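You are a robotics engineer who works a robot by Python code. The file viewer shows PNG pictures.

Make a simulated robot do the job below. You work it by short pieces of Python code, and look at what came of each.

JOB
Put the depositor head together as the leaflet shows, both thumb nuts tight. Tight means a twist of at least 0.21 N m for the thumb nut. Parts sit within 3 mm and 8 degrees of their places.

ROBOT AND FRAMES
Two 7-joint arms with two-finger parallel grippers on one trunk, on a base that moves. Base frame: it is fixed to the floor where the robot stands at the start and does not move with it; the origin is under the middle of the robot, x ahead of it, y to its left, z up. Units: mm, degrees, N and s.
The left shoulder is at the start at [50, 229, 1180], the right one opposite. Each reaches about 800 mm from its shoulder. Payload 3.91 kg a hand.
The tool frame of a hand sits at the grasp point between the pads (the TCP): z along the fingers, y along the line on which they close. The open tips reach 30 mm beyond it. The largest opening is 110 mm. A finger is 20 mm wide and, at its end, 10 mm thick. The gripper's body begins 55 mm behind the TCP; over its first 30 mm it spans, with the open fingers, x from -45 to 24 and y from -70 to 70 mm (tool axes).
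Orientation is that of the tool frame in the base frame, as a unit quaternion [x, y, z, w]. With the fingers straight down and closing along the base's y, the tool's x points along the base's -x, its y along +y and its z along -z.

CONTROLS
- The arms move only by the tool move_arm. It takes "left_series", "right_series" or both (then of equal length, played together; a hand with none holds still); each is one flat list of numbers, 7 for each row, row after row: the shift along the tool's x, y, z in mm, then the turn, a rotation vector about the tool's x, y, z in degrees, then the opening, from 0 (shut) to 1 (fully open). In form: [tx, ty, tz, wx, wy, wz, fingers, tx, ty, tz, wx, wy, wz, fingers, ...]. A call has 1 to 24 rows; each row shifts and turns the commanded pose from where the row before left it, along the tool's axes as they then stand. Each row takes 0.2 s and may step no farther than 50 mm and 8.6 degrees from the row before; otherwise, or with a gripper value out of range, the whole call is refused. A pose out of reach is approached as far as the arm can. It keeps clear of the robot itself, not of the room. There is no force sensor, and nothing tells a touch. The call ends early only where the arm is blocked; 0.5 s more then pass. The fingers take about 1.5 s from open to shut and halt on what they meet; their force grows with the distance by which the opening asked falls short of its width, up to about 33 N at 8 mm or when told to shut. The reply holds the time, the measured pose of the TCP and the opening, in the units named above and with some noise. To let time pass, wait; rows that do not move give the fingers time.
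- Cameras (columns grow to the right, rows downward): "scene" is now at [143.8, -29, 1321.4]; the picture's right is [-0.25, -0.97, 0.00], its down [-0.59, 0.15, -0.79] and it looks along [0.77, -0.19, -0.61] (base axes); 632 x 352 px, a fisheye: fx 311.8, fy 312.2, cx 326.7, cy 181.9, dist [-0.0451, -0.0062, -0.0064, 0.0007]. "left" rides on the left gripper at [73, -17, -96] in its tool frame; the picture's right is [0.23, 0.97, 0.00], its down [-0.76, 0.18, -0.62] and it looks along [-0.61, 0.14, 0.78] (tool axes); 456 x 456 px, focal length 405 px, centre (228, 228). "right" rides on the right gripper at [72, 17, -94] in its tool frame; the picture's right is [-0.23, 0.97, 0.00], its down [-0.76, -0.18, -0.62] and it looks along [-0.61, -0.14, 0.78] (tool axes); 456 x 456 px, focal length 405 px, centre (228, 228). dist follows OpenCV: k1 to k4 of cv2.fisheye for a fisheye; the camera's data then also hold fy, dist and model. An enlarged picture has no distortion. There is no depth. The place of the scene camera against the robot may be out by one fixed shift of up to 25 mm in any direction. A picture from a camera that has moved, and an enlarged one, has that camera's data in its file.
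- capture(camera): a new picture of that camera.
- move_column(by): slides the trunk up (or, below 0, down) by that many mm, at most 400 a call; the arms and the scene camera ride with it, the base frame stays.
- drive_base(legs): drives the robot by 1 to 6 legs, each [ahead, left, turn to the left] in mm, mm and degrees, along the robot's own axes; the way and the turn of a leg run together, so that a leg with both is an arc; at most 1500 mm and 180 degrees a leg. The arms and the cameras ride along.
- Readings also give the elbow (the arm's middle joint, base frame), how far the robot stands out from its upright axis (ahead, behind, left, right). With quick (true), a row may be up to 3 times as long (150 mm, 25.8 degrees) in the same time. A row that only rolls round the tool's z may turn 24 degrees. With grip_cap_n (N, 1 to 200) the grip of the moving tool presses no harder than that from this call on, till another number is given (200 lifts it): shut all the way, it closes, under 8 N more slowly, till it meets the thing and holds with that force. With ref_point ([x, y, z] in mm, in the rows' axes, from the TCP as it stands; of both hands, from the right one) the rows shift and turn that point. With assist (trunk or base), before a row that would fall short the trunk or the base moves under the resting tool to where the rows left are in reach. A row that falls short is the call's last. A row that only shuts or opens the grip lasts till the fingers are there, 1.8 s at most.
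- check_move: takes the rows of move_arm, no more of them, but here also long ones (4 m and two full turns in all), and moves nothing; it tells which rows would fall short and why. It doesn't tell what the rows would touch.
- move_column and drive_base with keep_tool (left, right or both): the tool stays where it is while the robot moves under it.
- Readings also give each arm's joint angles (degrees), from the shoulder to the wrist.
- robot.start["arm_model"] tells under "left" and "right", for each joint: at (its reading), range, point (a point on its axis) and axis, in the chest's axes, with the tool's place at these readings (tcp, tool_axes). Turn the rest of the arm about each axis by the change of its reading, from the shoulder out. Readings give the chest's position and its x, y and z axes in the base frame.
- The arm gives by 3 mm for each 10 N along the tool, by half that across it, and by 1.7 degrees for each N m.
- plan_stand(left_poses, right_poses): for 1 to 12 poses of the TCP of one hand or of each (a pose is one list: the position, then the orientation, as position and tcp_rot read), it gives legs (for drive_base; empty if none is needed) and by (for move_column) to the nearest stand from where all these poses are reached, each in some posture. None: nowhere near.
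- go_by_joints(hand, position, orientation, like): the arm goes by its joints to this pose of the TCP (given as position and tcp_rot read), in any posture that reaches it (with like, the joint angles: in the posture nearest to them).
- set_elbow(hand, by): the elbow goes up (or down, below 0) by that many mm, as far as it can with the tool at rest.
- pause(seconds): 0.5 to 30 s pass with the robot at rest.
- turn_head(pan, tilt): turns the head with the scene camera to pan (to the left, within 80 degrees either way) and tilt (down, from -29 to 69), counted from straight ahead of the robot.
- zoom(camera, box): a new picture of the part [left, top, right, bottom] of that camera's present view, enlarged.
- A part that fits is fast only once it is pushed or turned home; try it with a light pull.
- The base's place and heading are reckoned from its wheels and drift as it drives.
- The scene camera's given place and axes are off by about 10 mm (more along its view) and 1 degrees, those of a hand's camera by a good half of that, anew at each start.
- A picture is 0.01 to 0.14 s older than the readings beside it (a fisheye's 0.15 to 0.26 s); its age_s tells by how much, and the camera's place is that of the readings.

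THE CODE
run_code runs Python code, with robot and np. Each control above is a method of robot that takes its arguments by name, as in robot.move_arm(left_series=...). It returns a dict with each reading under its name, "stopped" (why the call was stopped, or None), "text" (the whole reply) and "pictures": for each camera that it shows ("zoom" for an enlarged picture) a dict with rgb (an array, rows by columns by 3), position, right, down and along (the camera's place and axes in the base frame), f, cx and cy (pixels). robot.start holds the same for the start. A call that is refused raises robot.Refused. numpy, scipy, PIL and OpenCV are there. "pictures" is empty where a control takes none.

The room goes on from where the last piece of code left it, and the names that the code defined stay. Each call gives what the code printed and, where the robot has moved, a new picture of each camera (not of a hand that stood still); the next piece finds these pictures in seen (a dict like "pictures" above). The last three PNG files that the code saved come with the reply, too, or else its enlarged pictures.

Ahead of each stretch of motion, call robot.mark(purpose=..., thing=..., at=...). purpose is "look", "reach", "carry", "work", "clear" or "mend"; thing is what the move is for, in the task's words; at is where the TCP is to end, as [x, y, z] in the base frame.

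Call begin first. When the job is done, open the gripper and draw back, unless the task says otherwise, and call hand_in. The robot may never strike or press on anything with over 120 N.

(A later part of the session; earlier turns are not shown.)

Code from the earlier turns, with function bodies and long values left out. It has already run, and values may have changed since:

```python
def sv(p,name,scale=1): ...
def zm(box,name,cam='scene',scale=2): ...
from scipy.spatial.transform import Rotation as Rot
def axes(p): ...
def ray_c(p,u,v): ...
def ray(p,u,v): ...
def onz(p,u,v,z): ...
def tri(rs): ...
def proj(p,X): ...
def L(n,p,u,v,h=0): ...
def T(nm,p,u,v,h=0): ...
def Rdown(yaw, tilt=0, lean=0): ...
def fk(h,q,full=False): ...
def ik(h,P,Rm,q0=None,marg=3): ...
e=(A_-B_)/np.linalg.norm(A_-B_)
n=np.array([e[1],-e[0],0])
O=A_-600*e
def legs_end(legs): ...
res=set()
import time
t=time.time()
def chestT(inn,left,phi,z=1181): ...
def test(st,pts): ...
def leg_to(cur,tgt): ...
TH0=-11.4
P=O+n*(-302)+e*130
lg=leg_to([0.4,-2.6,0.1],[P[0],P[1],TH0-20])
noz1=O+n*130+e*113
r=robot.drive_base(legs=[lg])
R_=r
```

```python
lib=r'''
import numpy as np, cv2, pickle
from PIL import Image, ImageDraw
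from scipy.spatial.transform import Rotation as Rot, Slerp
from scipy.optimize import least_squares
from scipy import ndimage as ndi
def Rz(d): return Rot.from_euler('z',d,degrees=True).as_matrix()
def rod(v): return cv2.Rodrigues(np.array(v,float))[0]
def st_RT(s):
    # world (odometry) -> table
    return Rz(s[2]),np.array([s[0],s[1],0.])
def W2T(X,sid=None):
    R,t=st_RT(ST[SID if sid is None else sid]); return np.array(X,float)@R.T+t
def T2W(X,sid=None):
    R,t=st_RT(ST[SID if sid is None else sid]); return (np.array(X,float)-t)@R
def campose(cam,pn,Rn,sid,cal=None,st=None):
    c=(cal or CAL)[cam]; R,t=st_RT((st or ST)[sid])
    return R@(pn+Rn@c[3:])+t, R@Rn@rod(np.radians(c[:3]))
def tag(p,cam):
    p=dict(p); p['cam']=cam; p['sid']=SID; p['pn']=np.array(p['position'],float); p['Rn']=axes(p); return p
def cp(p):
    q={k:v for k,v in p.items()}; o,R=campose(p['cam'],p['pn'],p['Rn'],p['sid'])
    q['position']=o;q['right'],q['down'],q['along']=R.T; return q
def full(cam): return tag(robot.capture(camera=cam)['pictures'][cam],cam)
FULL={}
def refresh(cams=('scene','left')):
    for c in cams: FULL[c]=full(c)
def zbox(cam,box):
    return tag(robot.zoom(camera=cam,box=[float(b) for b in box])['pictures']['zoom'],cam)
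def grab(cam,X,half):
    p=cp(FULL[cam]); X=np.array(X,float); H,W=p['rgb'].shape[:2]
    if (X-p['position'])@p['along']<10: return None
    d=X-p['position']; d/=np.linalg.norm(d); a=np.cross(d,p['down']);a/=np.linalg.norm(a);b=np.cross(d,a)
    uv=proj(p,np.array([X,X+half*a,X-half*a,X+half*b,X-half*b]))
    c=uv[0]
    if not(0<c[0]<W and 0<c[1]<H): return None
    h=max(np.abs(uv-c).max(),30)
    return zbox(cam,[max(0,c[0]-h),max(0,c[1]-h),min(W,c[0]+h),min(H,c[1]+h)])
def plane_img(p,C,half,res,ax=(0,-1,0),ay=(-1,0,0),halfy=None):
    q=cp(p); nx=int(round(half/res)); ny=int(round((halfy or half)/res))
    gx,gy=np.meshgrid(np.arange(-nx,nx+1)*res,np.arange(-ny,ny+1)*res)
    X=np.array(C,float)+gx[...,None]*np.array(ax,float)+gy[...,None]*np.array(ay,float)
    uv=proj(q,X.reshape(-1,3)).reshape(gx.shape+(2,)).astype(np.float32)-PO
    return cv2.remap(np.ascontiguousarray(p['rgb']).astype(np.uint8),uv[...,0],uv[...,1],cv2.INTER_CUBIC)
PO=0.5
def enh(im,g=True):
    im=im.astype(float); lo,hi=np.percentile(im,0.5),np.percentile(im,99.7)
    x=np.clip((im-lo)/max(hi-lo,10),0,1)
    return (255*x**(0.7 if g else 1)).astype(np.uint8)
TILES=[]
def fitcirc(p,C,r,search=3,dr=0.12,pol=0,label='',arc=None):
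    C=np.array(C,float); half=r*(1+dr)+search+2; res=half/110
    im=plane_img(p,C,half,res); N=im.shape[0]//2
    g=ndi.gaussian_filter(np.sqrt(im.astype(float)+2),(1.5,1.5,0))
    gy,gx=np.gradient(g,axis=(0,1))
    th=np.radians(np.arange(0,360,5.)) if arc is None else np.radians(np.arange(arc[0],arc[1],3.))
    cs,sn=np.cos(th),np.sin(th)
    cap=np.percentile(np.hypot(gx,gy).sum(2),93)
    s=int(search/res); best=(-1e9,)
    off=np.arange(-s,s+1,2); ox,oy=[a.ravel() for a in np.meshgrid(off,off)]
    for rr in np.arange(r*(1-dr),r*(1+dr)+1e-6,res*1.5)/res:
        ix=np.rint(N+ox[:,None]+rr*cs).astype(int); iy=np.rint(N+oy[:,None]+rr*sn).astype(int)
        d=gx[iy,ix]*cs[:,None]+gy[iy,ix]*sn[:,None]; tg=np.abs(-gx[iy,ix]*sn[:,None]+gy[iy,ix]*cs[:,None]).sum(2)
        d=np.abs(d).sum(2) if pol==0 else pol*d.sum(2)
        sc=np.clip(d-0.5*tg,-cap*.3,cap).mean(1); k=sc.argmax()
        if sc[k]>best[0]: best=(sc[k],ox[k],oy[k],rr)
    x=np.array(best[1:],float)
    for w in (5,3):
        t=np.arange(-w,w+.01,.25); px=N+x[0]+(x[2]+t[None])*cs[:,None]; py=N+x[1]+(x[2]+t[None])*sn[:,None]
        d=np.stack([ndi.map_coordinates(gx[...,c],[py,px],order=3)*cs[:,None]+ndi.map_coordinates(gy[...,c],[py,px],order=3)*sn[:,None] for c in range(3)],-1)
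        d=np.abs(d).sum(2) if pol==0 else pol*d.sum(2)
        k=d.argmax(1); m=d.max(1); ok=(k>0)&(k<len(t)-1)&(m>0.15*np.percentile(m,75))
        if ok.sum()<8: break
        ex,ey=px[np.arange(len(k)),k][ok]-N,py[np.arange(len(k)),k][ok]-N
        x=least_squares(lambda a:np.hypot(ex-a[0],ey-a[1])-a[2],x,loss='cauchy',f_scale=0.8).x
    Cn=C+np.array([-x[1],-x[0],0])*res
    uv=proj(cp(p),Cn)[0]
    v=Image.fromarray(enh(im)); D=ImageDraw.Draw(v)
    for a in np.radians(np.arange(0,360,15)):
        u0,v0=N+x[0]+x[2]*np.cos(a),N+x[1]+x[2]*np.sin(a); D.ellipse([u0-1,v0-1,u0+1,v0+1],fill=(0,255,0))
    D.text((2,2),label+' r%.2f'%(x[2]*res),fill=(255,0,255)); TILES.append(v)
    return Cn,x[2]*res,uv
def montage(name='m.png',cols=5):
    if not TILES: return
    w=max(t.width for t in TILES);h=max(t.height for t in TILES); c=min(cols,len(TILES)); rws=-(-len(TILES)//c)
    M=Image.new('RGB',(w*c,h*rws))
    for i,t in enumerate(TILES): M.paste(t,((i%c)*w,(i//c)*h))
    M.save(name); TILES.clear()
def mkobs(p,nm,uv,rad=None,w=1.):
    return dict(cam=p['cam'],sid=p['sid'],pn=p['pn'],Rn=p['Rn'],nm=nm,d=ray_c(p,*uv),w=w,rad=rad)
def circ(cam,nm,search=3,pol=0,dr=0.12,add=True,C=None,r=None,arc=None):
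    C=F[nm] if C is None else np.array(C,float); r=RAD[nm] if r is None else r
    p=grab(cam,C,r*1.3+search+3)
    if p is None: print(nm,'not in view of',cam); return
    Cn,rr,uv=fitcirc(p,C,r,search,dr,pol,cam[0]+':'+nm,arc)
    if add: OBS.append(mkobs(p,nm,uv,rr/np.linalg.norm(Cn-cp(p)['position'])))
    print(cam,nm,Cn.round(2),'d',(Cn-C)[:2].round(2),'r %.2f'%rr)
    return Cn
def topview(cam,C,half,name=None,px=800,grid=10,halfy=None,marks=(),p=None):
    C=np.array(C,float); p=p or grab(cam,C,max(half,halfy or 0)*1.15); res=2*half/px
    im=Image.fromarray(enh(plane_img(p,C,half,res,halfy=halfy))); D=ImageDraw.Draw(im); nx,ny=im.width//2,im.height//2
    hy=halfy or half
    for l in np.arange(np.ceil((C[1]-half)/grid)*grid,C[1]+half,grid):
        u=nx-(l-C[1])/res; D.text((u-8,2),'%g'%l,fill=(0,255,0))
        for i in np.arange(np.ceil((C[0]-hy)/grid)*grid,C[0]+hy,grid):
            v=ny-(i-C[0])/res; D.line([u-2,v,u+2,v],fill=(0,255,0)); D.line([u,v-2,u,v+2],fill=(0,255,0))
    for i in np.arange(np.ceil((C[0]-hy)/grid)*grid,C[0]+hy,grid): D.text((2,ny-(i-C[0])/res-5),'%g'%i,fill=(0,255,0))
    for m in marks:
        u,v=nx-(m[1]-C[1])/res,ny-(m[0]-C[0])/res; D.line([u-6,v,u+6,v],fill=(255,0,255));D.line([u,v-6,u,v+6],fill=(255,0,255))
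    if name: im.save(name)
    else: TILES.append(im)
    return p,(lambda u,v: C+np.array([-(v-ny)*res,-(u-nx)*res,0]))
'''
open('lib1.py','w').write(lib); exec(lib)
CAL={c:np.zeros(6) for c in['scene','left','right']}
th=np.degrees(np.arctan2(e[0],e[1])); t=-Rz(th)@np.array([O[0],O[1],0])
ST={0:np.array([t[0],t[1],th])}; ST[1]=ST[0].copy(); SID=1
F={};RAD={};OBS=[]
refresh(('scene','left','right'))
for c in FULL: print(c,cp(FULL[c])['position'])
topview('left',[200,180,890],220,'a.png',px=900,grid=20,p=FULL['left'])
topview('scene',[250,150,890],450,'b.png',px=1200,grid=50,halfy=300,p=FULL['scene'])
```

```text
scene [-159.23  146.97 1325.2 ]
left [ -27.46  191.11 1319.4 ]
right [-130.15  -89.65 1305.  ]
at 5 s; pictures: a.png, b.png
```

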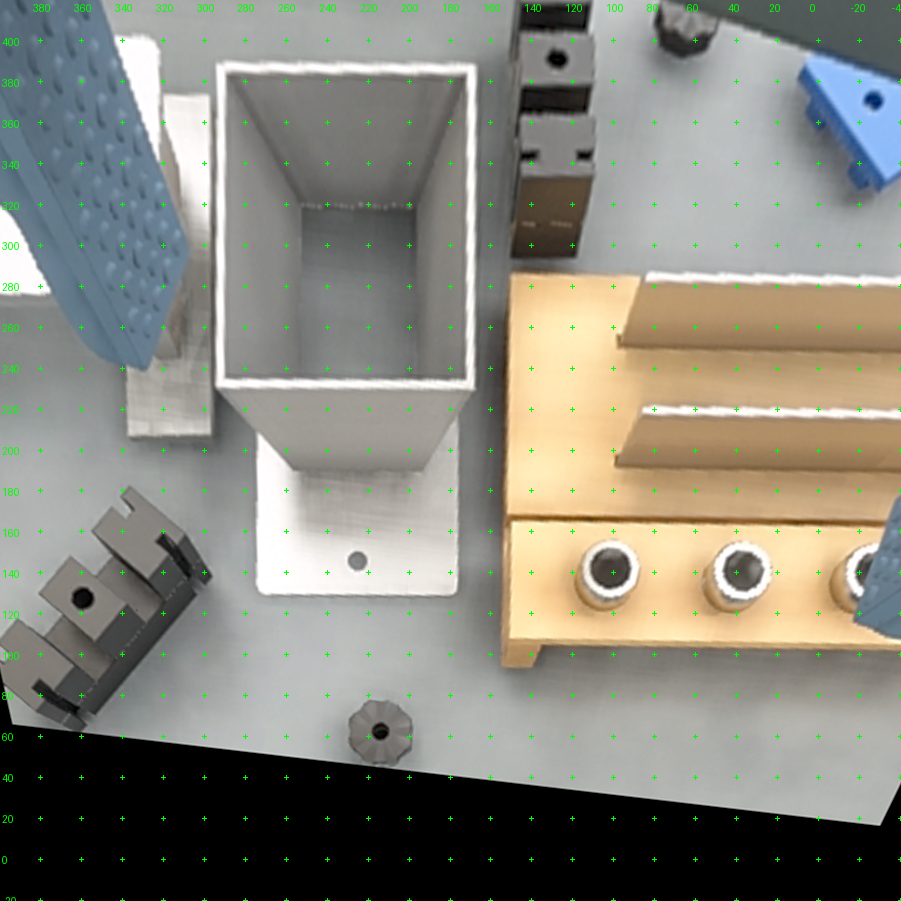

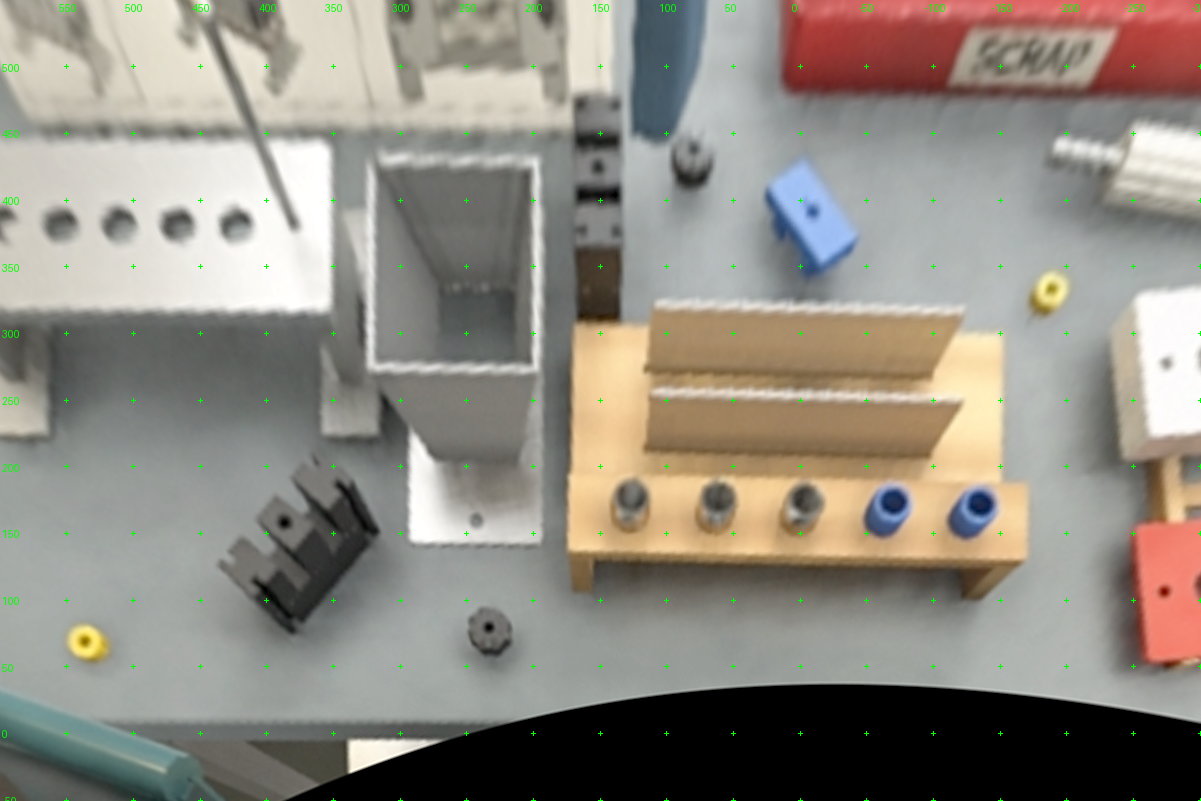

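```python
def along(cam,xy,z,z0=890):
    o=cp(FULL[cam])['position']; X=np.array([xy[0],xy[1],z0]); return o+(X-o)*(z-o[2])/(z0-o[2])
H=dict(nut1=905,hopA=891,blk1=935,noz1=945,noz2=945,noz3=945,noz4=945,noz5=945,cap1=905,blk2=935,nut2=905,sp1=897,sp2=897,gasA=908,h1=950,h2=950,h3=950,h4=950,h5=950,whA=925)
RAD.update(dict(nut1=3.8,hopA=4.8,blk1=4.8,noz1=8.3,noz2=8.3,noz3=8.3,noz4=8.3,noz5=8.3,cap1=4.6,blk2=4.6,nut2=3.8,sp1=4.3,sp2=4.3,gasA=4.7,h1=10.5,h2=10.5,h3=10.5,h4=10.5,h5=10.5,whA=4.7))
Lg=dict(nut1=(62.5,214),hopA=(146,225.5),blk1=(127.5,360),noz1=(142,101),noz2=(140,37),cap1=(371,-27),blk2=(391,128))
Sg=dict(nut1=(79,233),hopA=(160,243),blk1=(158,387),noz1=(179,125),noz2=(177,61),noz3=(176,-5),noz4=(175,-71),noz5=(173,-136),cap1=(391,-10),blk2=(425,152),nut2=(440,81),sp1=(69,536),sp2=(333,-189),gasA=(107,-273),whA=(278,-275),h5=(381,424),h4=(381,467),h3=(382,510),h2=(382,554))
for k,v in Lg.items(): F[k]=circ('left',k,C=along('left',v,H[k]),dr=.25,pol=1)
for k,v in Sg.items():
    X=circ('scene',k,C=along('scene',v,H[k]),dr=.25,pol=1)
    if k not in F: F[k]=X
pr_=cp(FULL['right'])
for k,uv in dict(gasA=(204,201),noz5=(343,177)).items(): circ('right',k,C=onz(pr_,*uv,H[k]),dr=.25,pol=1)
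montage(cols=6)
```

```text
left nut1 [ 59.5  213.46 905.  ] d [0.14 0.26] r 4.42
left hopA [145.41 225.39 891.  ] d [-0.18 -0.03] r 4.90
left blk1 [111.32 342.15 935.  ] d [ 0.06 -0.15] r 4.89
left noz1 [120.59 113.11 945.  ] d [0.29 0.57] r 9.17
left noz2 [119.65  56.64 945.  ] d [ 1.1 -0.1] r 9.15
left cap1 [356.84 -19.29 905.  ] d [-0.24  0.09] r 4.88
left blk2 [347.41 134.5  935.  ] d [ 0.26 -0.11] r 4.83
scene nut1 [ 71.43 230.52 905.  ] d [0.64 0.48] r 4.41
scene hopA [158.19 242.61 891.  ] d [-1.07 -0.17] r 4.95
scene blk1 [125.41 361.75 935.  ] d [ 0.21 -0.44] r 4.87
scene noz1 [135.   129.18 945.  ] d [-1.25  1.41] r 9.28
scene noz2 [133.86  71.95 945.  ] d [-0.64  0.08] r 9.26
scene noz3 [132.75  14.78 945.  ] d [-0.88  0.58] r 9.24
scene noz4 [131.63 -42.16 945.  ] d [-1.13  1.3 ] r 9.20
scene noz5 [130.49 -99.06 945.  ] d [-0.52  1.18] r 9.15
scene cap1 [371.98  -4.11 905.  ] d [-0.05  0.48] r 4.89
scene blk2 [363.35 150.82 935.  ] d [-1.24 -0.66] r 4.80
scene nut2 [417.7   81.75 905.  ] d [-1.64 -1.52] r 4.13
scene sp1 [ 65.24 530.43 897.  ] d [-0.09  0.69] r 4.65
scene sp2 [ 325.21 -182.92  897.  ] d [0.13 0.67] r 4.54
scene gasA [  96.28 -255.05  908.  ] d [0.29 0.58] r 4.58
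scene whA [ 242.71 -239.98  925.  ] d [-0.13  1.09] r 4.69
scene h5 [305.87 384.45 950.  ] d [-0.65 -1.35] r 11.64
scene h4 [306.11 422.32 950.  ] d [-0.41 -0.56] r 11.67
scene h3 [306.3  460.21 950.  ] d [-1.08  0.26] r 11.69
scene h2 [306.57 498.16 950.  ] d [-0.82  0.28] r 11.69
right gasA [  85.48 -265.67  908.  ] d [ 0.72 -0.92] r 4.70
right noz5 [ 119.32 -110.14  945.  ] d [0.58 0.55] r 8.99
at 5 s; pictures: m.png
```

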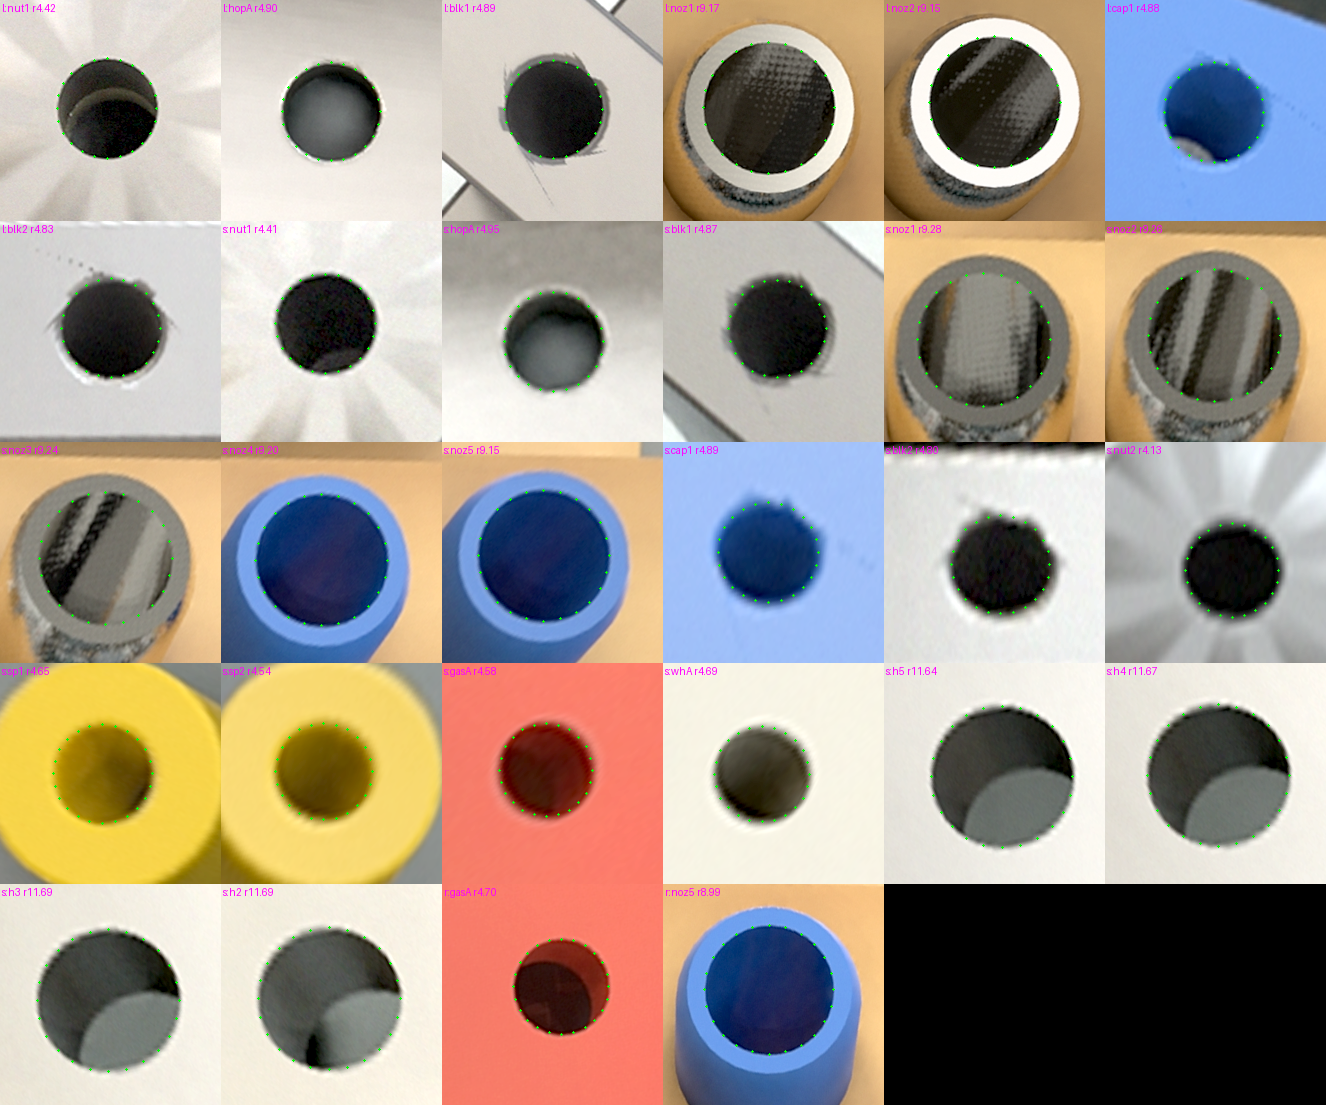

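```python
def tiles(ps,name,scale=1,cols=3,marks=None,en=True):
    for i,p in enumerate(ps):
        im=Image.fromarray(enh(p['rgb']) if en else p['rgb'].astype(np.uint8))
        if scale!=1: im=im.resize((int(im.width*scale),int(im.height*scale)),Image.LANCZOS)
        if marks is not None and marks[i] is not None:
            D=ImageDraw.Draw(im)
            for u,v in proj(cp(p),np.array(marks[i]))*scale: D.line([u-5,v,u+5,v],fill=(255,0,255));D.line([u,v-5,u,v+5],fill=(255,0,255))
        TILES.append(im)
    montage(name,cols)
def tool(h='left',r=None):
    r=r or R_
    R,t=st_RT(ST[SID]); return R@np.array(r[h+'_position'])+t, R@Rot.from_quat(r[h+'_tcp_rot']).as_matrix()
P,Rt=tool()
cor=[P+Rt@np.array([x,y,30]) for y in(-54.9,54.9) for x in (-10,10)]
fa=zbox('left',[0,85,80,165]); fb=zbox('left',[325,150,405,230])
tiles([fa,fb],'a.png',1.5,marks=[cor,cor])
sA=zbox('scene',[160,120,200,160]); sB=zbox('scene',[250,120,290,160])
sC=zbox('scene',[380,155,425,200]);
tiles([sA,sB,sC],'b.png',marks=[None,cor,cor])
```

```text
at 5 s; pictures: a.png, b.png
```

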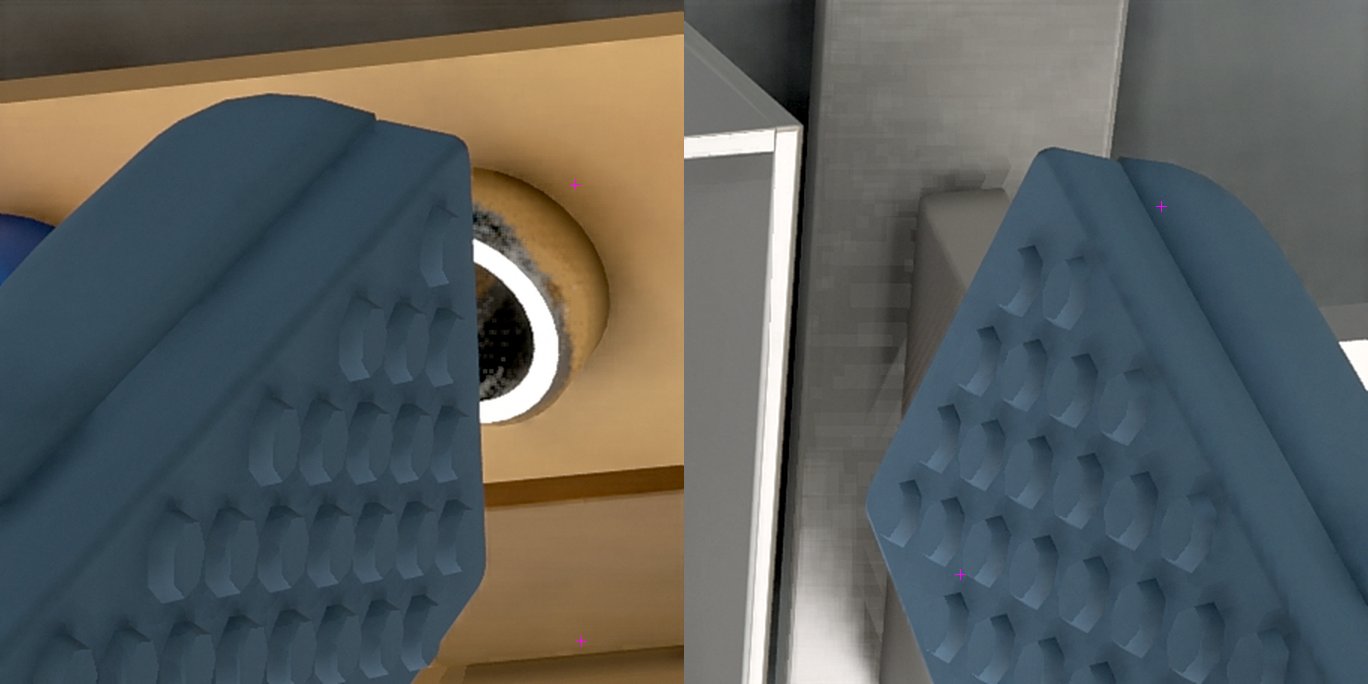

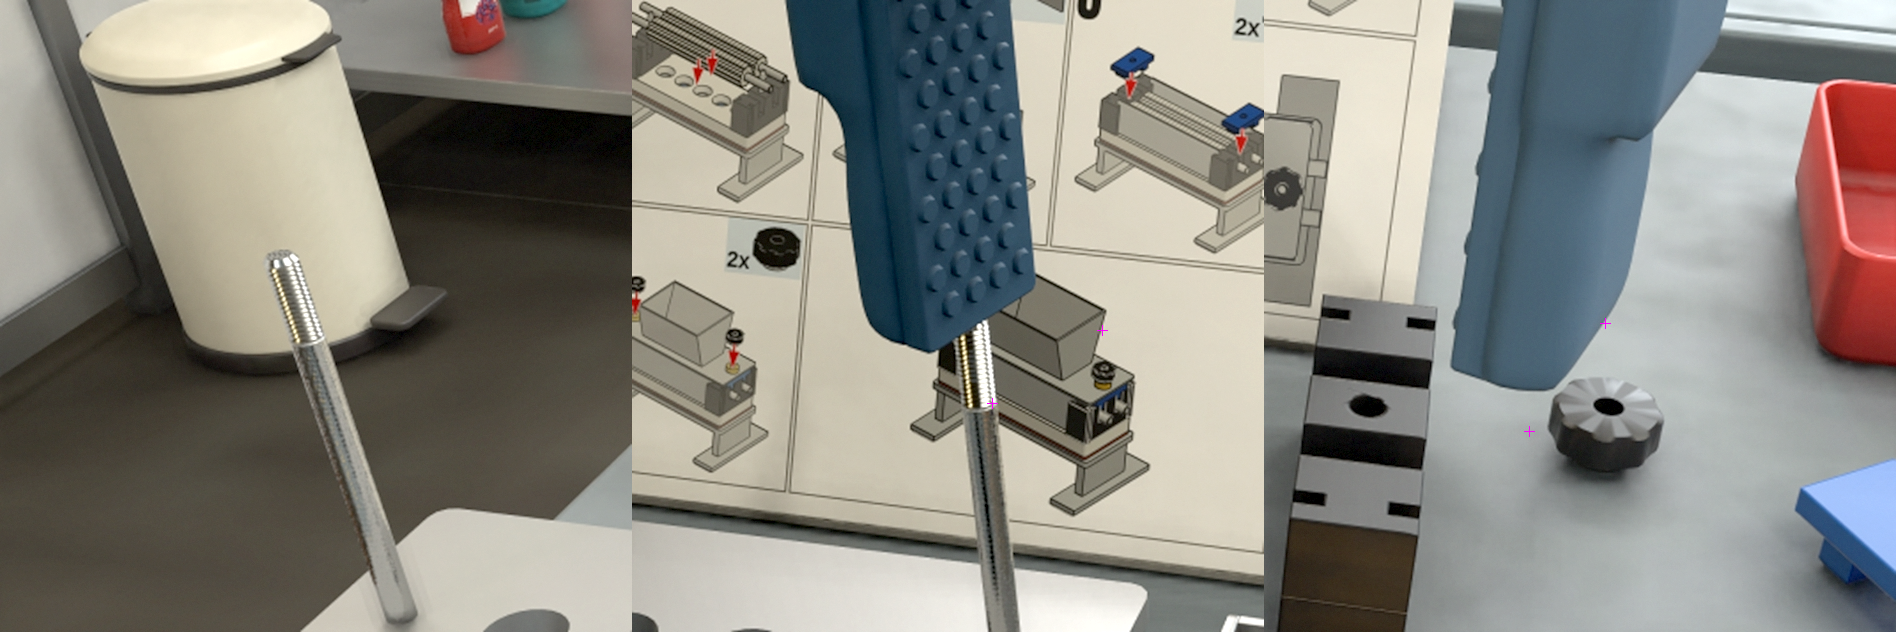

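```python
lib2=r'''
HOBS=[]
def hobs(p,h,sx,sy,uv,r=None,w=1.):
    r=r or R_
    o=mkobs(p,None,uv,w=w); o.update(P=np.array(r[h+'_position']),Rt=Rot.from_quat(r[h+'_tcp_rot']).as_matrix(),sx=sx,sy=sy,gap=r[h+'_finger_gap']); HOBS.append(o)
FING=np.array([10,0.3,30.])
def BA(verbose=True,free_cal=True):
    global FING
    names=sorted({o['nm'] for o in OBS}); ni={k:i for i,k in enumerate(names)}
    cams=list(CAL); ci={k:i for i,k in enumerate(cams)}
    sids=sorted({o['sid'] for o in OBS}|{1}); si={k:i for i,k in enumerate(sids)}
    oc=np.array([ci[o['cam']] for o in OBS]); os_=np.array([si[o['sid']] for o in OBS]); on=np.array([ni[o['nm']] for o in OBS])
    pn=np.array([o['pn'] for o in OBS]);Rn=np.array([o['Rn'] for o in OBS]);d=np.array([o['d'] for o in OBS]);w=np.array([o['w'] for o in OBS])
    hc=np.array([ci[o['cam']] for o in HOBS]);hpn=np.array([o['pn'] for o in HOBS]);hRn=np.array([o['Rn'] for o in HOBS]);hd=np.array([o['d'] for o in HOBS]);hw=np.array([o['w'] for o in HOBS])
    hP=np.array([o['P'] for o in HOBS]);hRt=np.array([o['Rt'] for o in HOBS]);hs=np.array([[o['sx'],o['sy'],o['gap']] for o in HOBS])
    F0=np.array([F[k] for k in names]); S0_=np.array([ST[k] for k in sids]); nc=len(cams)
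    sc=np.array([[1,1,1,20,20,20] if c.startswith('scene') else [.7,.7,.7,5,5,5] for c in cams],float)
    ss=np.array([[1e-3]*3 if k==1 else [30,30,2] for k in sids])
    def un(x):
        return x[:6*nc].reshape(-1,6),x[6*nc:6*nc+3],x[6*nc+3:6*nc+3+3*len(sids)].reshape(-1,3),x[6*nc+3+3*len(sids):].reshape(-1,3)
    def res(x,mm=False):
        c,fg,s,f=un(x)
        Rc=Rot.from_rotvec(np.radians(c[:,:3])).as_matrix(); Rs=Rot.from_euler('z',s[:,2:3],degrees=True).as_matrix()
        Xw=np.einsum('nji,nj->ni',Rs[os_],f[on]-np.c_[s[os_,:2],np.zeros(len(on))])
        Xc=np.einsum('nji,nj->ni',Rc[oc],np.einsum('nji,nj->ni',Rn,Xw-pn)-c[oc,3:])
        D=np.linalg.norm(Xc,axis=1); r1=Xc-d*D[:,None]
        Xt=np.c_[hs[:,0]*fg[0],hs[:,1]*(hs[:,2]/2+fg[1]),np.full(len(hs),fg[2])]
        Xw=hP+np.einsum('nij,nj->ni',hRt,Xt)
        Xc=np.einsum('nji,nj->ni',Rc[hc],np.einsum('nji,nj->ni',hRn,Xw-hpn)-c[hc,3:])
        r2=Xc-hd*np.linalg.norm(Xc,axis=1)[:,None]
        if mm: return r1,r2
        return np.r_[(r1*(w/np.hypot(.12,D*4e-4))[:,None]).ravel(),(r2*hw[:,None]/.35).ravel(),(c/sc).ravel(),(fg-[10,.3,30])/[.5,.5,.5],((s-S0_)/ss).ravel(),((f-F0)/[60,60,15]).ravel()]
    x0=np.r_[np.array([CAL[c] for c in cams]).ravel(),FING,S0_.ravel(),F0.ravel()]
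    s_=least_squares(res,x0,loss='soft_l1',f_scale=2.,x_scale='jac',max_nfev=40)
    c,FING,s,f=un(s_.x); sd=un(np.sqrt(np.diag(np.linalg.inv(s_.jac.T@s_.jac))))
    for k in cams: CAL[k]=c[ci[k]].copy()
    for k in sids: ST[k]=s[si[k]].copy()
    for k in names: F[k]=f[ni[k]].copy(); FSD[k]=sd[3][ni[k]]
    r1,r2=res(s_.x,True); n1=np.linalg.norm(r1,axis=1)
    print('rms %.2f hand %.2f'%(np.sqrt((n1**2).mean()),np.sqrt((r2**2).sum(1).mean())),'fing',FING,'worst',[(int(i),OBS[i]['cam'][0],OBS[i]['nm'],round(float(n1[i]),2)) for i in np.argsort(-n1)[:5]])
    if verbose:
        for k in cams: print(k,CAL[k],'sd',sd[0][ci[k]])
    print('stand',SID,ST[SID])
FSD={}
def show(*ks):
    for k in ks or sorted(F): print(k,F[k].round(2),FSD.get(k,np.zeros(3)).round(2))
'''
open('lib2.py','w').write(lib2); exec(lib2)
hobs(fa,'left',1,-1,(468/1.5,140/1.5));hobs(fa,'left',-1,-1,(486/1.5,577/1.5))
hobs(fb,'left',1,1,(357/1.5,146/1.5));hobs(fb,'left',-1,1,(181/1.5,512/1.5))
hobs(sB,'left',-1,1,(404,291));hobs(sB,'left',1,1,(300,352));hobs(sC,'left',1,-1,(188,372))
BA(); show()
```

```text
rms 0.04 hand 0.30 fing [ 9.61  0.5  30.09] worst [(7, 's', 'nut1', 0.1), (9, 's', 'blk1', 0.1), (0, 'l', 'nut1', 0.09), (2, 'l', 'blk1', 0.07), (8, 's', 'hopA', 0.06)]
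scene [-0.22  0.55 -0.01  4.8   4.56 -4.65] sd [0.41 0.36 0.24 1.62 1.88 2.14]
left [-0.06 -0.04  0.24  4.45  2.64 -2.09] sd [0.47 0.36 0.16 1.1  1.3  1.38]
right [-0.07  0.01  0.29  0.42  1.17 -0.78] sd [0.53 0.55 0.39 4.25 4.   4.72]
stand 1 [-489.14  135.79   11.41]
blk1 [111.58 344.37 944.46] [2.78 2.25 3.73]
blk2 [348.59 138.26 939.02] [7.31 2.52 6.09]
cap1 [355.89 -14.46 910.46] [7.61 4.35 6.69]
gasA [  86.91 -265.94  908.77] [ 6.8   9.25 10.  ]
h2 [299.24 483.34 948.6 ] [17.66 13.27 14.04]
h3 [298.87 445.81 948.7 ] [17.73 11.9  14.1 ]
h4 [298.56 408.31 948.8 ] [17.8  10.52 14.16]
h5 [298.22 370.82 948.89] [17.86  9.13 14.21]
hopA [146.46 229.68 896.82] [3.56 1.92 4.71]
noz1 [119.17 119.14 955.58] [2.77 1.72 3.56]
noz2 [118.18  63.63 955.2 ] [2.86 2.14 3.72]
noz3 [124.87   4.31 944.86] [11.53  5.74 14.68]
noz4 [123.52 -52.66 944.95] [11.47  7.91 14.63]
noz5 [ 123.02 -110.44  943.87] [6.05 5.36 7.45]
nut1 [ 60.52 218.12 912.37] [2.65 1.57 4.07]
nut2 [408.86  68.79 904.39] [20.19  3.99 14.2 ]
sp1 [ 60.12 517.15 896.11] [ 8.01 13.18 14.55]
sp2 [ 316.16 -195.42  896.98] [16.78 12.14 14.2 ]
whA [ 233.68 -252.01  925.18] [14.79 14.8  14.17]
at 5 s; pictures: none, as the robot has not moved
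```

```python
lib3=r'''
def RD(yaw,tilt=0,lean=0): return Rdown(yaw,tilt,lean).as_matrix()
def lg_(R): return Rot.from_matrix(R).as_rotvec()
CMD={}; GRIP={'left':1.,'right':1.}
def sync(h='left'):
    CMD[h]=(np.array(R_[h+'_position'],float),Rot.from_quat(R_[h+'_tcp_rot']).as_matrix())
def cmdT(h='left'):
    R,t=st_RT(ST[SID]); return R@CMD[h][0]+t,R@CMD[h][1]
def eul(R):
    M=R@np.diag([-1,1,-1.]); a=Rot.from_matrix(M).as_euler('ZYX',degrees=True); return np.array([a[0],a[1],-a[2]])
def plan(h,wps,blend=30):
    # wps: (P,R,gap or None,speed mm per row)
    P0,R0=cmdT(h); Ps=[P0];Rs=[R0];Gs=[GRIP[h]];Vs=[]
    for w in wps:
        Ps.append(Ps[-1] if w[0] is None else np.array(w[0],float)); Rs.append(Rs[-1] if w[1] is None else w[1])
        Gs.append(Gs[-1] if len(w)<3 or w[2] is None else w[2]/110.); Vs.append(w[3] if len(w)>3 else 44)
    n=len(wps); Ls=[max(np.linalg.norm(Ps[i+1]-Ps[i]),1e-6) for i in range(n)]
    def lin(u):
        i=min(int(u),n-1); f=u-i
        return Ps[i]+(Ps[i+1]-Ps[i])*f, Rs[i]@rod(lg_(Rs[i].T@Rs[i+1])*f), Gs[i]+(Gs[i+1]-Gs[i])*f, Vs[i]
    def at(u):
        k=int(round(u))
        if 0<k<n:
            b=min(blend,.45*Ls[k-1],.45*Ls[k]); a0,a1=b/Ls[k-1],b/Ls[k]
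            if k-a0<u<k+a1:
                t=.5*(u-(k-a0))/a0 if u<k else .5+.5*(u-k)/a1
                A,B=lin(k-a0),lin(k+a1); c=lin(u)
                return (1-t)**2*A[0]+2*t*(1-t)*Ps[k]+t*t*B[0],c[1],c[2],c[3]
        return lin(u)
    us=np.linspace(0,n,120*n+1); S=[at(u) for u in us]
    ds=[]
    for a,b in zip(S[:-1],S[1:]):
        w=np.degrees(lg_(a[1].T@b[1])); ds.append(max(np.linalg.norm(b[0]-a[0])/a[3],np.linalg.norm(w)/8.0,1e-9))
    s=np.r_[0,np.cumsum(ds)]; T=s[-1]
    N=max(1,int(np.ceil(T+(0.9 if T>1.5 else 0)))); wt=np.ones(N)
    if T>1.5: wt[0]=.6; wt[-1]=.5
    tt=np.cumsum(wt)/wt.sum()*T
    return [at(u)[:3] for u in np.interp(tt,s,us)]
def torows(h,path):
    P,R=cmdT(h); rows=[]
    for p,r,g in path:
        rows.append(list(R.T@(p-P))+list(np.degrees(lg_(R.T@r)))+[float(np.clip(g,0,1))]); P,R=p,r
    return rows
def flat(rows): return [round(float(x),4) for r in rows for x in r]
def status(h='left'):
    P,R=tool(h); print('t',R_['time'],'at',P.round(2),'ypr',eul(R).round(2),'gap',R_[h+'_finger_gap'],'q',np.array(R_[h+'_joint angles']).round(),'chest z',R_['chest position'][2],'stopped',R_['stopped'])
def send(h,rows,**kw):
    global R_
    for i in range(0,len(rows),24):
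        ch=rows[i:i+24]; R_=robot.move_arm(**{h+'_series':flat(ch)},**kw)
        P,R=CMD[h]
        for r in ch: P=P+R@np.array(r[:3]); R=R@rod(np.radians(r[3:6]))
        CMD[h]=(P,R); GRIP[h]=ch[-1][6]
        extra=[l for l in R_['text'].split('\n') if l.split(':')[0] not in R_]
        if extra: print(extra)
        if R_['stopped']: print('STOPPED',R_['stopped']); break
    for c,p in R_['pictures'].items(): FULL[c]=tag(p,c)
def go(wps,h='left',blend=30,free=True,check=True,tail=(),**kw):
    path=plan(h,wps,blend); rows=torows(h,path)+[[0]*6+[g/110.] for g in tail]
    if check:
        c=robot.check_move(**{h+'_series':flat(rows[:24])})
        if 'short' in c['text'] and 'no row' not in c['text'].lower() and 'none' not in c['text'].lower():
            print('CHECK',c['text']); raise RuntimeError('reach')
    send(h,rows,**kw)
    err=tool(h)[0]-cmdT(h)[0]; ea=np.degrees(lg_(tool(h)[1]@cmdT(h)[1].T))
    print(len(rows),'rows; meas-cmd',err.round(2),ea.round(2)); status(h)
    if free: sync(h)
def grip(gap,h='left',**kw):
    send(h,[[0]*6+[gap/110.]],**kw); print('meas-cmd',(tool(h)[0]-cmdT(h)[0]).round(2)); status(h)
def mark(purpose,thing,P): robot.mark(purpose=purpose,thing=thing,at=[round(float(x),1) for x in T2W(P)])
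def tcp_for(tip,R): return np.array(tip,float)-30*R[:,2]
'''
open('lib3.py','w').write(lib3); exec(lib3)
sync('left');sync('right'); status()
def onx(p,u,v,x):
    o,d=ray(cp(p),u,v); return o+d*(x-o[0])/d[0]
print(onx(sA,400,615,299.5),onx(sA,282,257,299.5))
wp=[([95,150,1120],RD(40,-5),70)]
rows=torows('left',plan('left',wp)); print(np.array(rows).round(1))
print(robot.check_move(left_series=flat(rows))['text'])
```

```text
t 5.0 at [  45.02  181.76 1223.1 ] ypr [-19.92   0.11   0.03] gap 109.8 q [115.  44. -70. 116. -55. 113. -97.] chest z 1179.6 stopped None
[299.5  558.61 949.23] [ 299.5   557.13 1058.39]
[[-4.3 -0.9  7.6 -0.2 -0.3 -4.4  1. ]
 [-6.9 -2.2 12.8 -0.3 -0.6 -7.4  0.9]
 [-6.5 -3.1 12.8 -0.3 -0.6 -7.4  0.9]
 [-5.9 -4.  12.8 -0.3 -0.6 -7.4  0.8]
 [-5.2 -4.8 12.9 -0.3 -0.6 -7.4  0.8]
 [-4.4 -5.5 12.9 -0.3 -0.6 -7.4  0.7]
 [-3.5 -6.  12.9 -0.3 -0.6 -7.4  0.7]
 [-2.6 -6.5 12.9 -0.3 -0.6 -7.4  0.7]
 [-0.8 -3.4  6.4 -0.2 -0.3 -3.7  0.6]]
every row is in reach
at 5 s; pictures: scene
```

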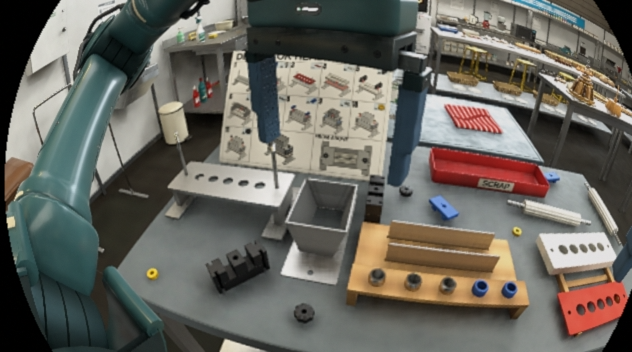

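```python
lib3=lib3.replace("if 'short' in c['text'] and 'no row' not in c['text'].lower() and 'none' not in c['text'].lower():","if 'every row is in reach' not in c['text']:")
_c=dict(CMD);_g=dict(GRIP); open('lib3.py','w').write(lib3); exec(lib3); CMD.update(_c);GRIP.update(_g)
mark('reach','first steel nozzle',F['noz1']+[0,0,20])
go([([95,150,1120],RD(45,-6),75)])
```

```text
10 rows; meas-cmd [-0.62  0.51  0.4 ] [0.02 0.15 0.31]
t 7.8 at [  94.38  150.51 1120.4 ] ypr [45.3  -5.91 -0.12] gap 74.7 q [118.  42. -96. 118. -69.  96. -40.] chest z 1178.1 stopped None
at 8 s; pictures: scene, left
```

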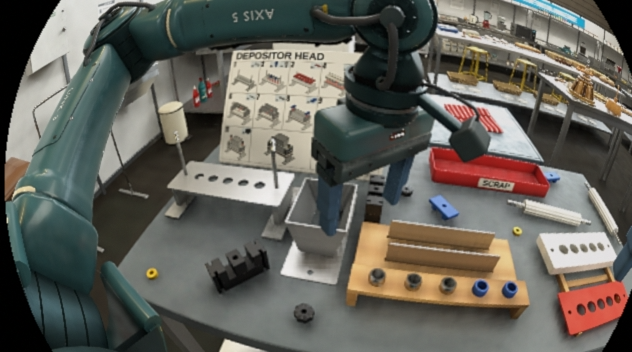

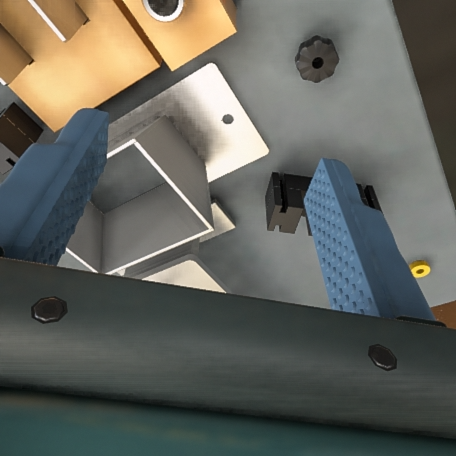

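```python
RAD.update(dict(nut1=4.3,hopA=4.8,blk1=4.8,noz1=9,noz2=9,noz3=9,noz4=9,noz5=9,cap1=4.8,blk2=4.8,nut2=4.2,sp1=4.6,sp2=4.6,gasA=4.7,h1=11.5,h2=11.5,h3=11.5,h4=11.5,h5=11.5))
for k in ['nut1','hopA','sp1']: circ('left',k,search=6,pol=1)
circ('left','noz1',search=5,pol=1,arc=None)
for k in ['nut1','hopA','blk1','h5','noz5']: circ('scene',k,search=3,pol=1)
F['h1']=2*F['h2']-F['h3']; circ('scene','h1',pol=1)
montage()
def corners(h='left',r=None):
    r=r or R_; P,Rt=tool(h,r); g=r[h+'_finger_gap']/2+FING[1]
    return {(sx,sy):P+Rt@np.array([sx*FING[0],sy*g,FING[2]]) for sy in(-1,1) for sx in(-1,1)}
co=corners()
fz=[grab('left',(co[(1,s)]+co[(-1,s)])/2,12) for s in(-1,1)]+[grab('scene',(co[(1,s)]+co[(-1,s)])/2,14) for s in(-1,1)]
tiles(fz,'a.png',cols=2,marks=[list(co.values())]*4)
```

```text
left nut1 [ 66.27 224.26 912.37] d [5.75 6.13] r 4.80
left hopA [152.42 235.64 896.82] d [5.96 5.96] r 4.22
sp1 not in view of left
left noz1 [124.14 124.1  955.58] d [4.97 4.97] r 7.92
scene nut1 [ 60.45 217.96 912.37] d [-0.07 -0.17] r 4.31
scene hopA [146.58 229.33 896.82] d [ 0.12 -0.35] r 4.85
scene blk1 [111.65 344.12 944.46] d [ 0.07 -0.25] r 4.69
scene h5 [298.69 370.74 948.89] d [ 0.47 -0.08] r 11.56
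scene noz5 [ 123.04 -111.06  943.87] d [ 0.02 -0.62] r 9.20
scene h1 [300.07 521.07 948.49] d [0.45 0.2 ] r 11.59
at 8 s; pictures: m.png, a.png
```

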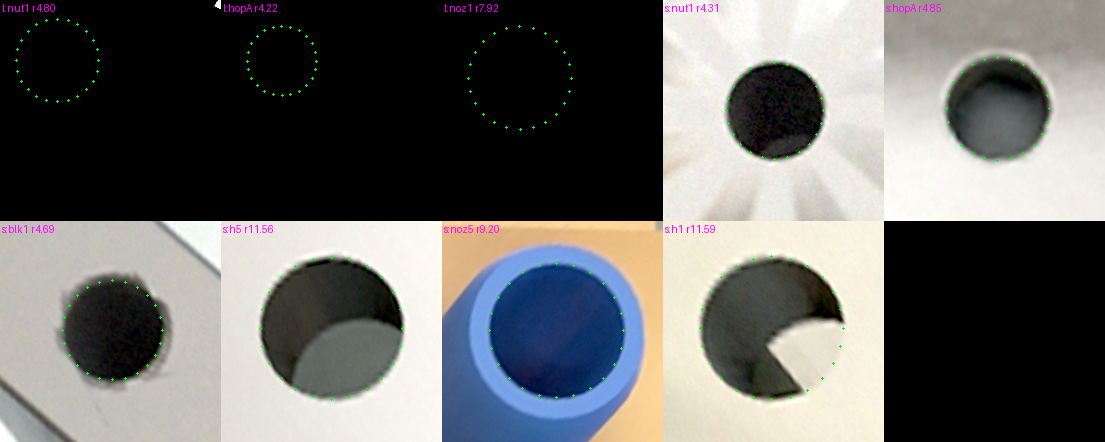

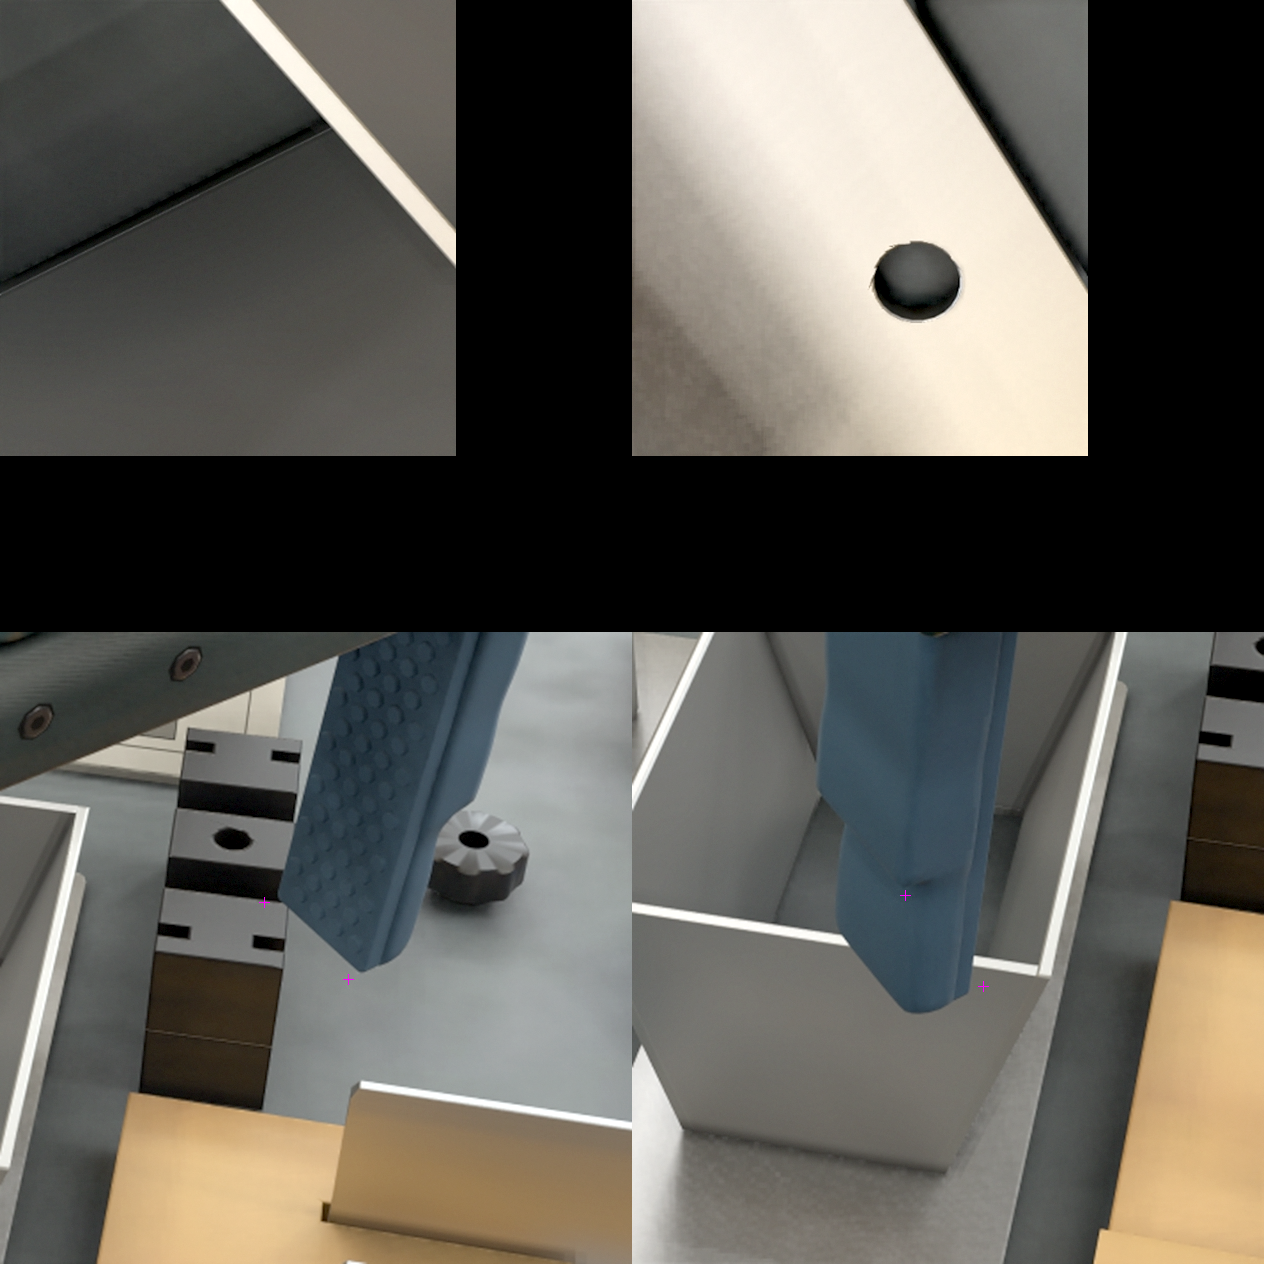

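```python
print(R_['pictures'].keys())
del OBS[-9:-6]
print([(o['cam'],o['nm']) for o in OBS[-9:]])
lib3=lib3.replace("    for c,p in R_['pictures'].items(): FULL[c]=tag(p,c)\n","    FULL.clear()\n")
_c=dict(CMD);_g=dict(GRIP); open('lib3.py','w').write(lib3); exec(lib3); CMD.update(_c);GRIP.update(_g)
class _FD(dict):
    def __missing__(s,k): s[k]=full(k); return s[k]
FULL=_FD()
for k in ['nut1','hopA','sp1']: circ('left',k,search=6,pol=1)
montage()
fz[:2]=[grab('left',(co[(1,s)]+co[(-1,s)])/2,12) for s in(-1,1)]
tiles(fz[:2],'a.png',cols=2,marks=[list(co.values())]*2)
```

```text
dict_keys([])
[('scene', 'h2'), ('right', 'gasA'), ('right', 'noz5'), ('scene', 'nut1'), ('scene', 'hopA'), ('scene', 'blk1'), ('scene', 'h5'), ('scene', 'noz5'), ('scene', 'h1')]
left nut1 [ 58.59 217.26 912.37] d [-1.93 -0.86] r 4.41
left hopA [144.25 229.17 896.82] d [-2.21 -0.51] r 4.95
left sp1 [ 54.14 523.05 896.11] d [-5.98  5.9 ] r 4.71
at 8 s; pictures: m.png, a.png
```

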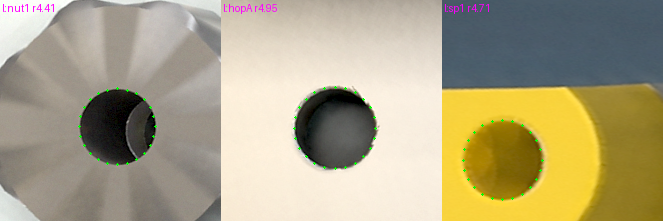

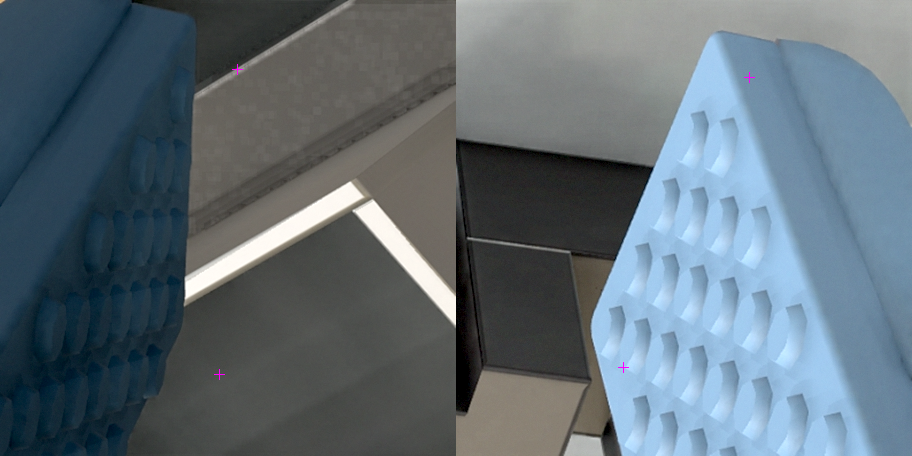

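```python
def camintool(p,P,Rt): 
    return Rt.T@(p['pn']-P), Rot.from_matrix(Rt.T@p['Rn']).as_rotvec(degrees=True)
print(camintool(HOBS[0],HOBS[0]['P'],HOBS[0]['Rt']))
print(camintool(fz[0],np.array(R_['left_position']),Rot.from_quat(R_['left_tcp_rot']).as_matrix()))
print(R_['left_position'],R_['left_tcp_rot'],R_['left_finger_gap'])
def raw_uv(p,u,v):
    d=ray_c(p,u,v); return d[:2]/d[2]*404.7+228
print('open',raw_uv(fa,468/1.5,140/1.5),raw_uv(fa,486/1.5,577/1.5),raw_uv(fb,357/1.5,146/1.5),raw_uv(fb,181/1.5,512/1.5))
print('75',raw_uv(fz[0],196,17),raw_uv(fz[0],184,327),raw_uv(fz[1],714-456,30),raw_uv(fz[1],590-456,330))
print(proj(cp(FULL['left']),np.array(list(co.values()))))
print(proj(cp(fa),np.array(cor)), proj(cp(fb),np.array(cor)))
print(CAL,FING)
```

```text
(array([ 71.52, -15.95, -96.15]), array([-32.58, -25.94,  73.61]))
(array([ 73.39, -18.6 , -95.7 ]), array([-32.66, -25.8 ,  73.89]))
[574.9, -101.0, 1120.4] [-0.291, 0.955, 0.016, 0.049] 74.7
open [ 54.75 101.38] [ 56.85 152.49] [366.75 167.08] [346.16 209.88]
75 [108.91 112.7 ] [107.   162.06] [321.7  157.55] [303.72 201.04]
[[112.72 169.58]
 [115.47 121.11]
 [308.62 206.44]
 [326.77 164.44]]
[[ 329.98  392.79]
 [ 319.19   89.3 ]
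 [1964.4   711.23]
 [2089.43  465.78]] [[-1522.52    22.29]
 [-1533.31  -281.2 ]
 [  111.9    340.73]
 [  236.93    95.28]]
{'scene': array([-0.22,  0.55, -0.01,  4.8 ,  4.56, -4.65]), 'left': array([-0.06, -0.04,  0.24,  4.45,  2.64, -2.09]), 'right': array([-0.07,  0.01,  0.29,  0.42,  1.17, -0.78])} [ 9.61  0.5  30.09]
at 8 s; pictures: none, as the robot has not moved
```

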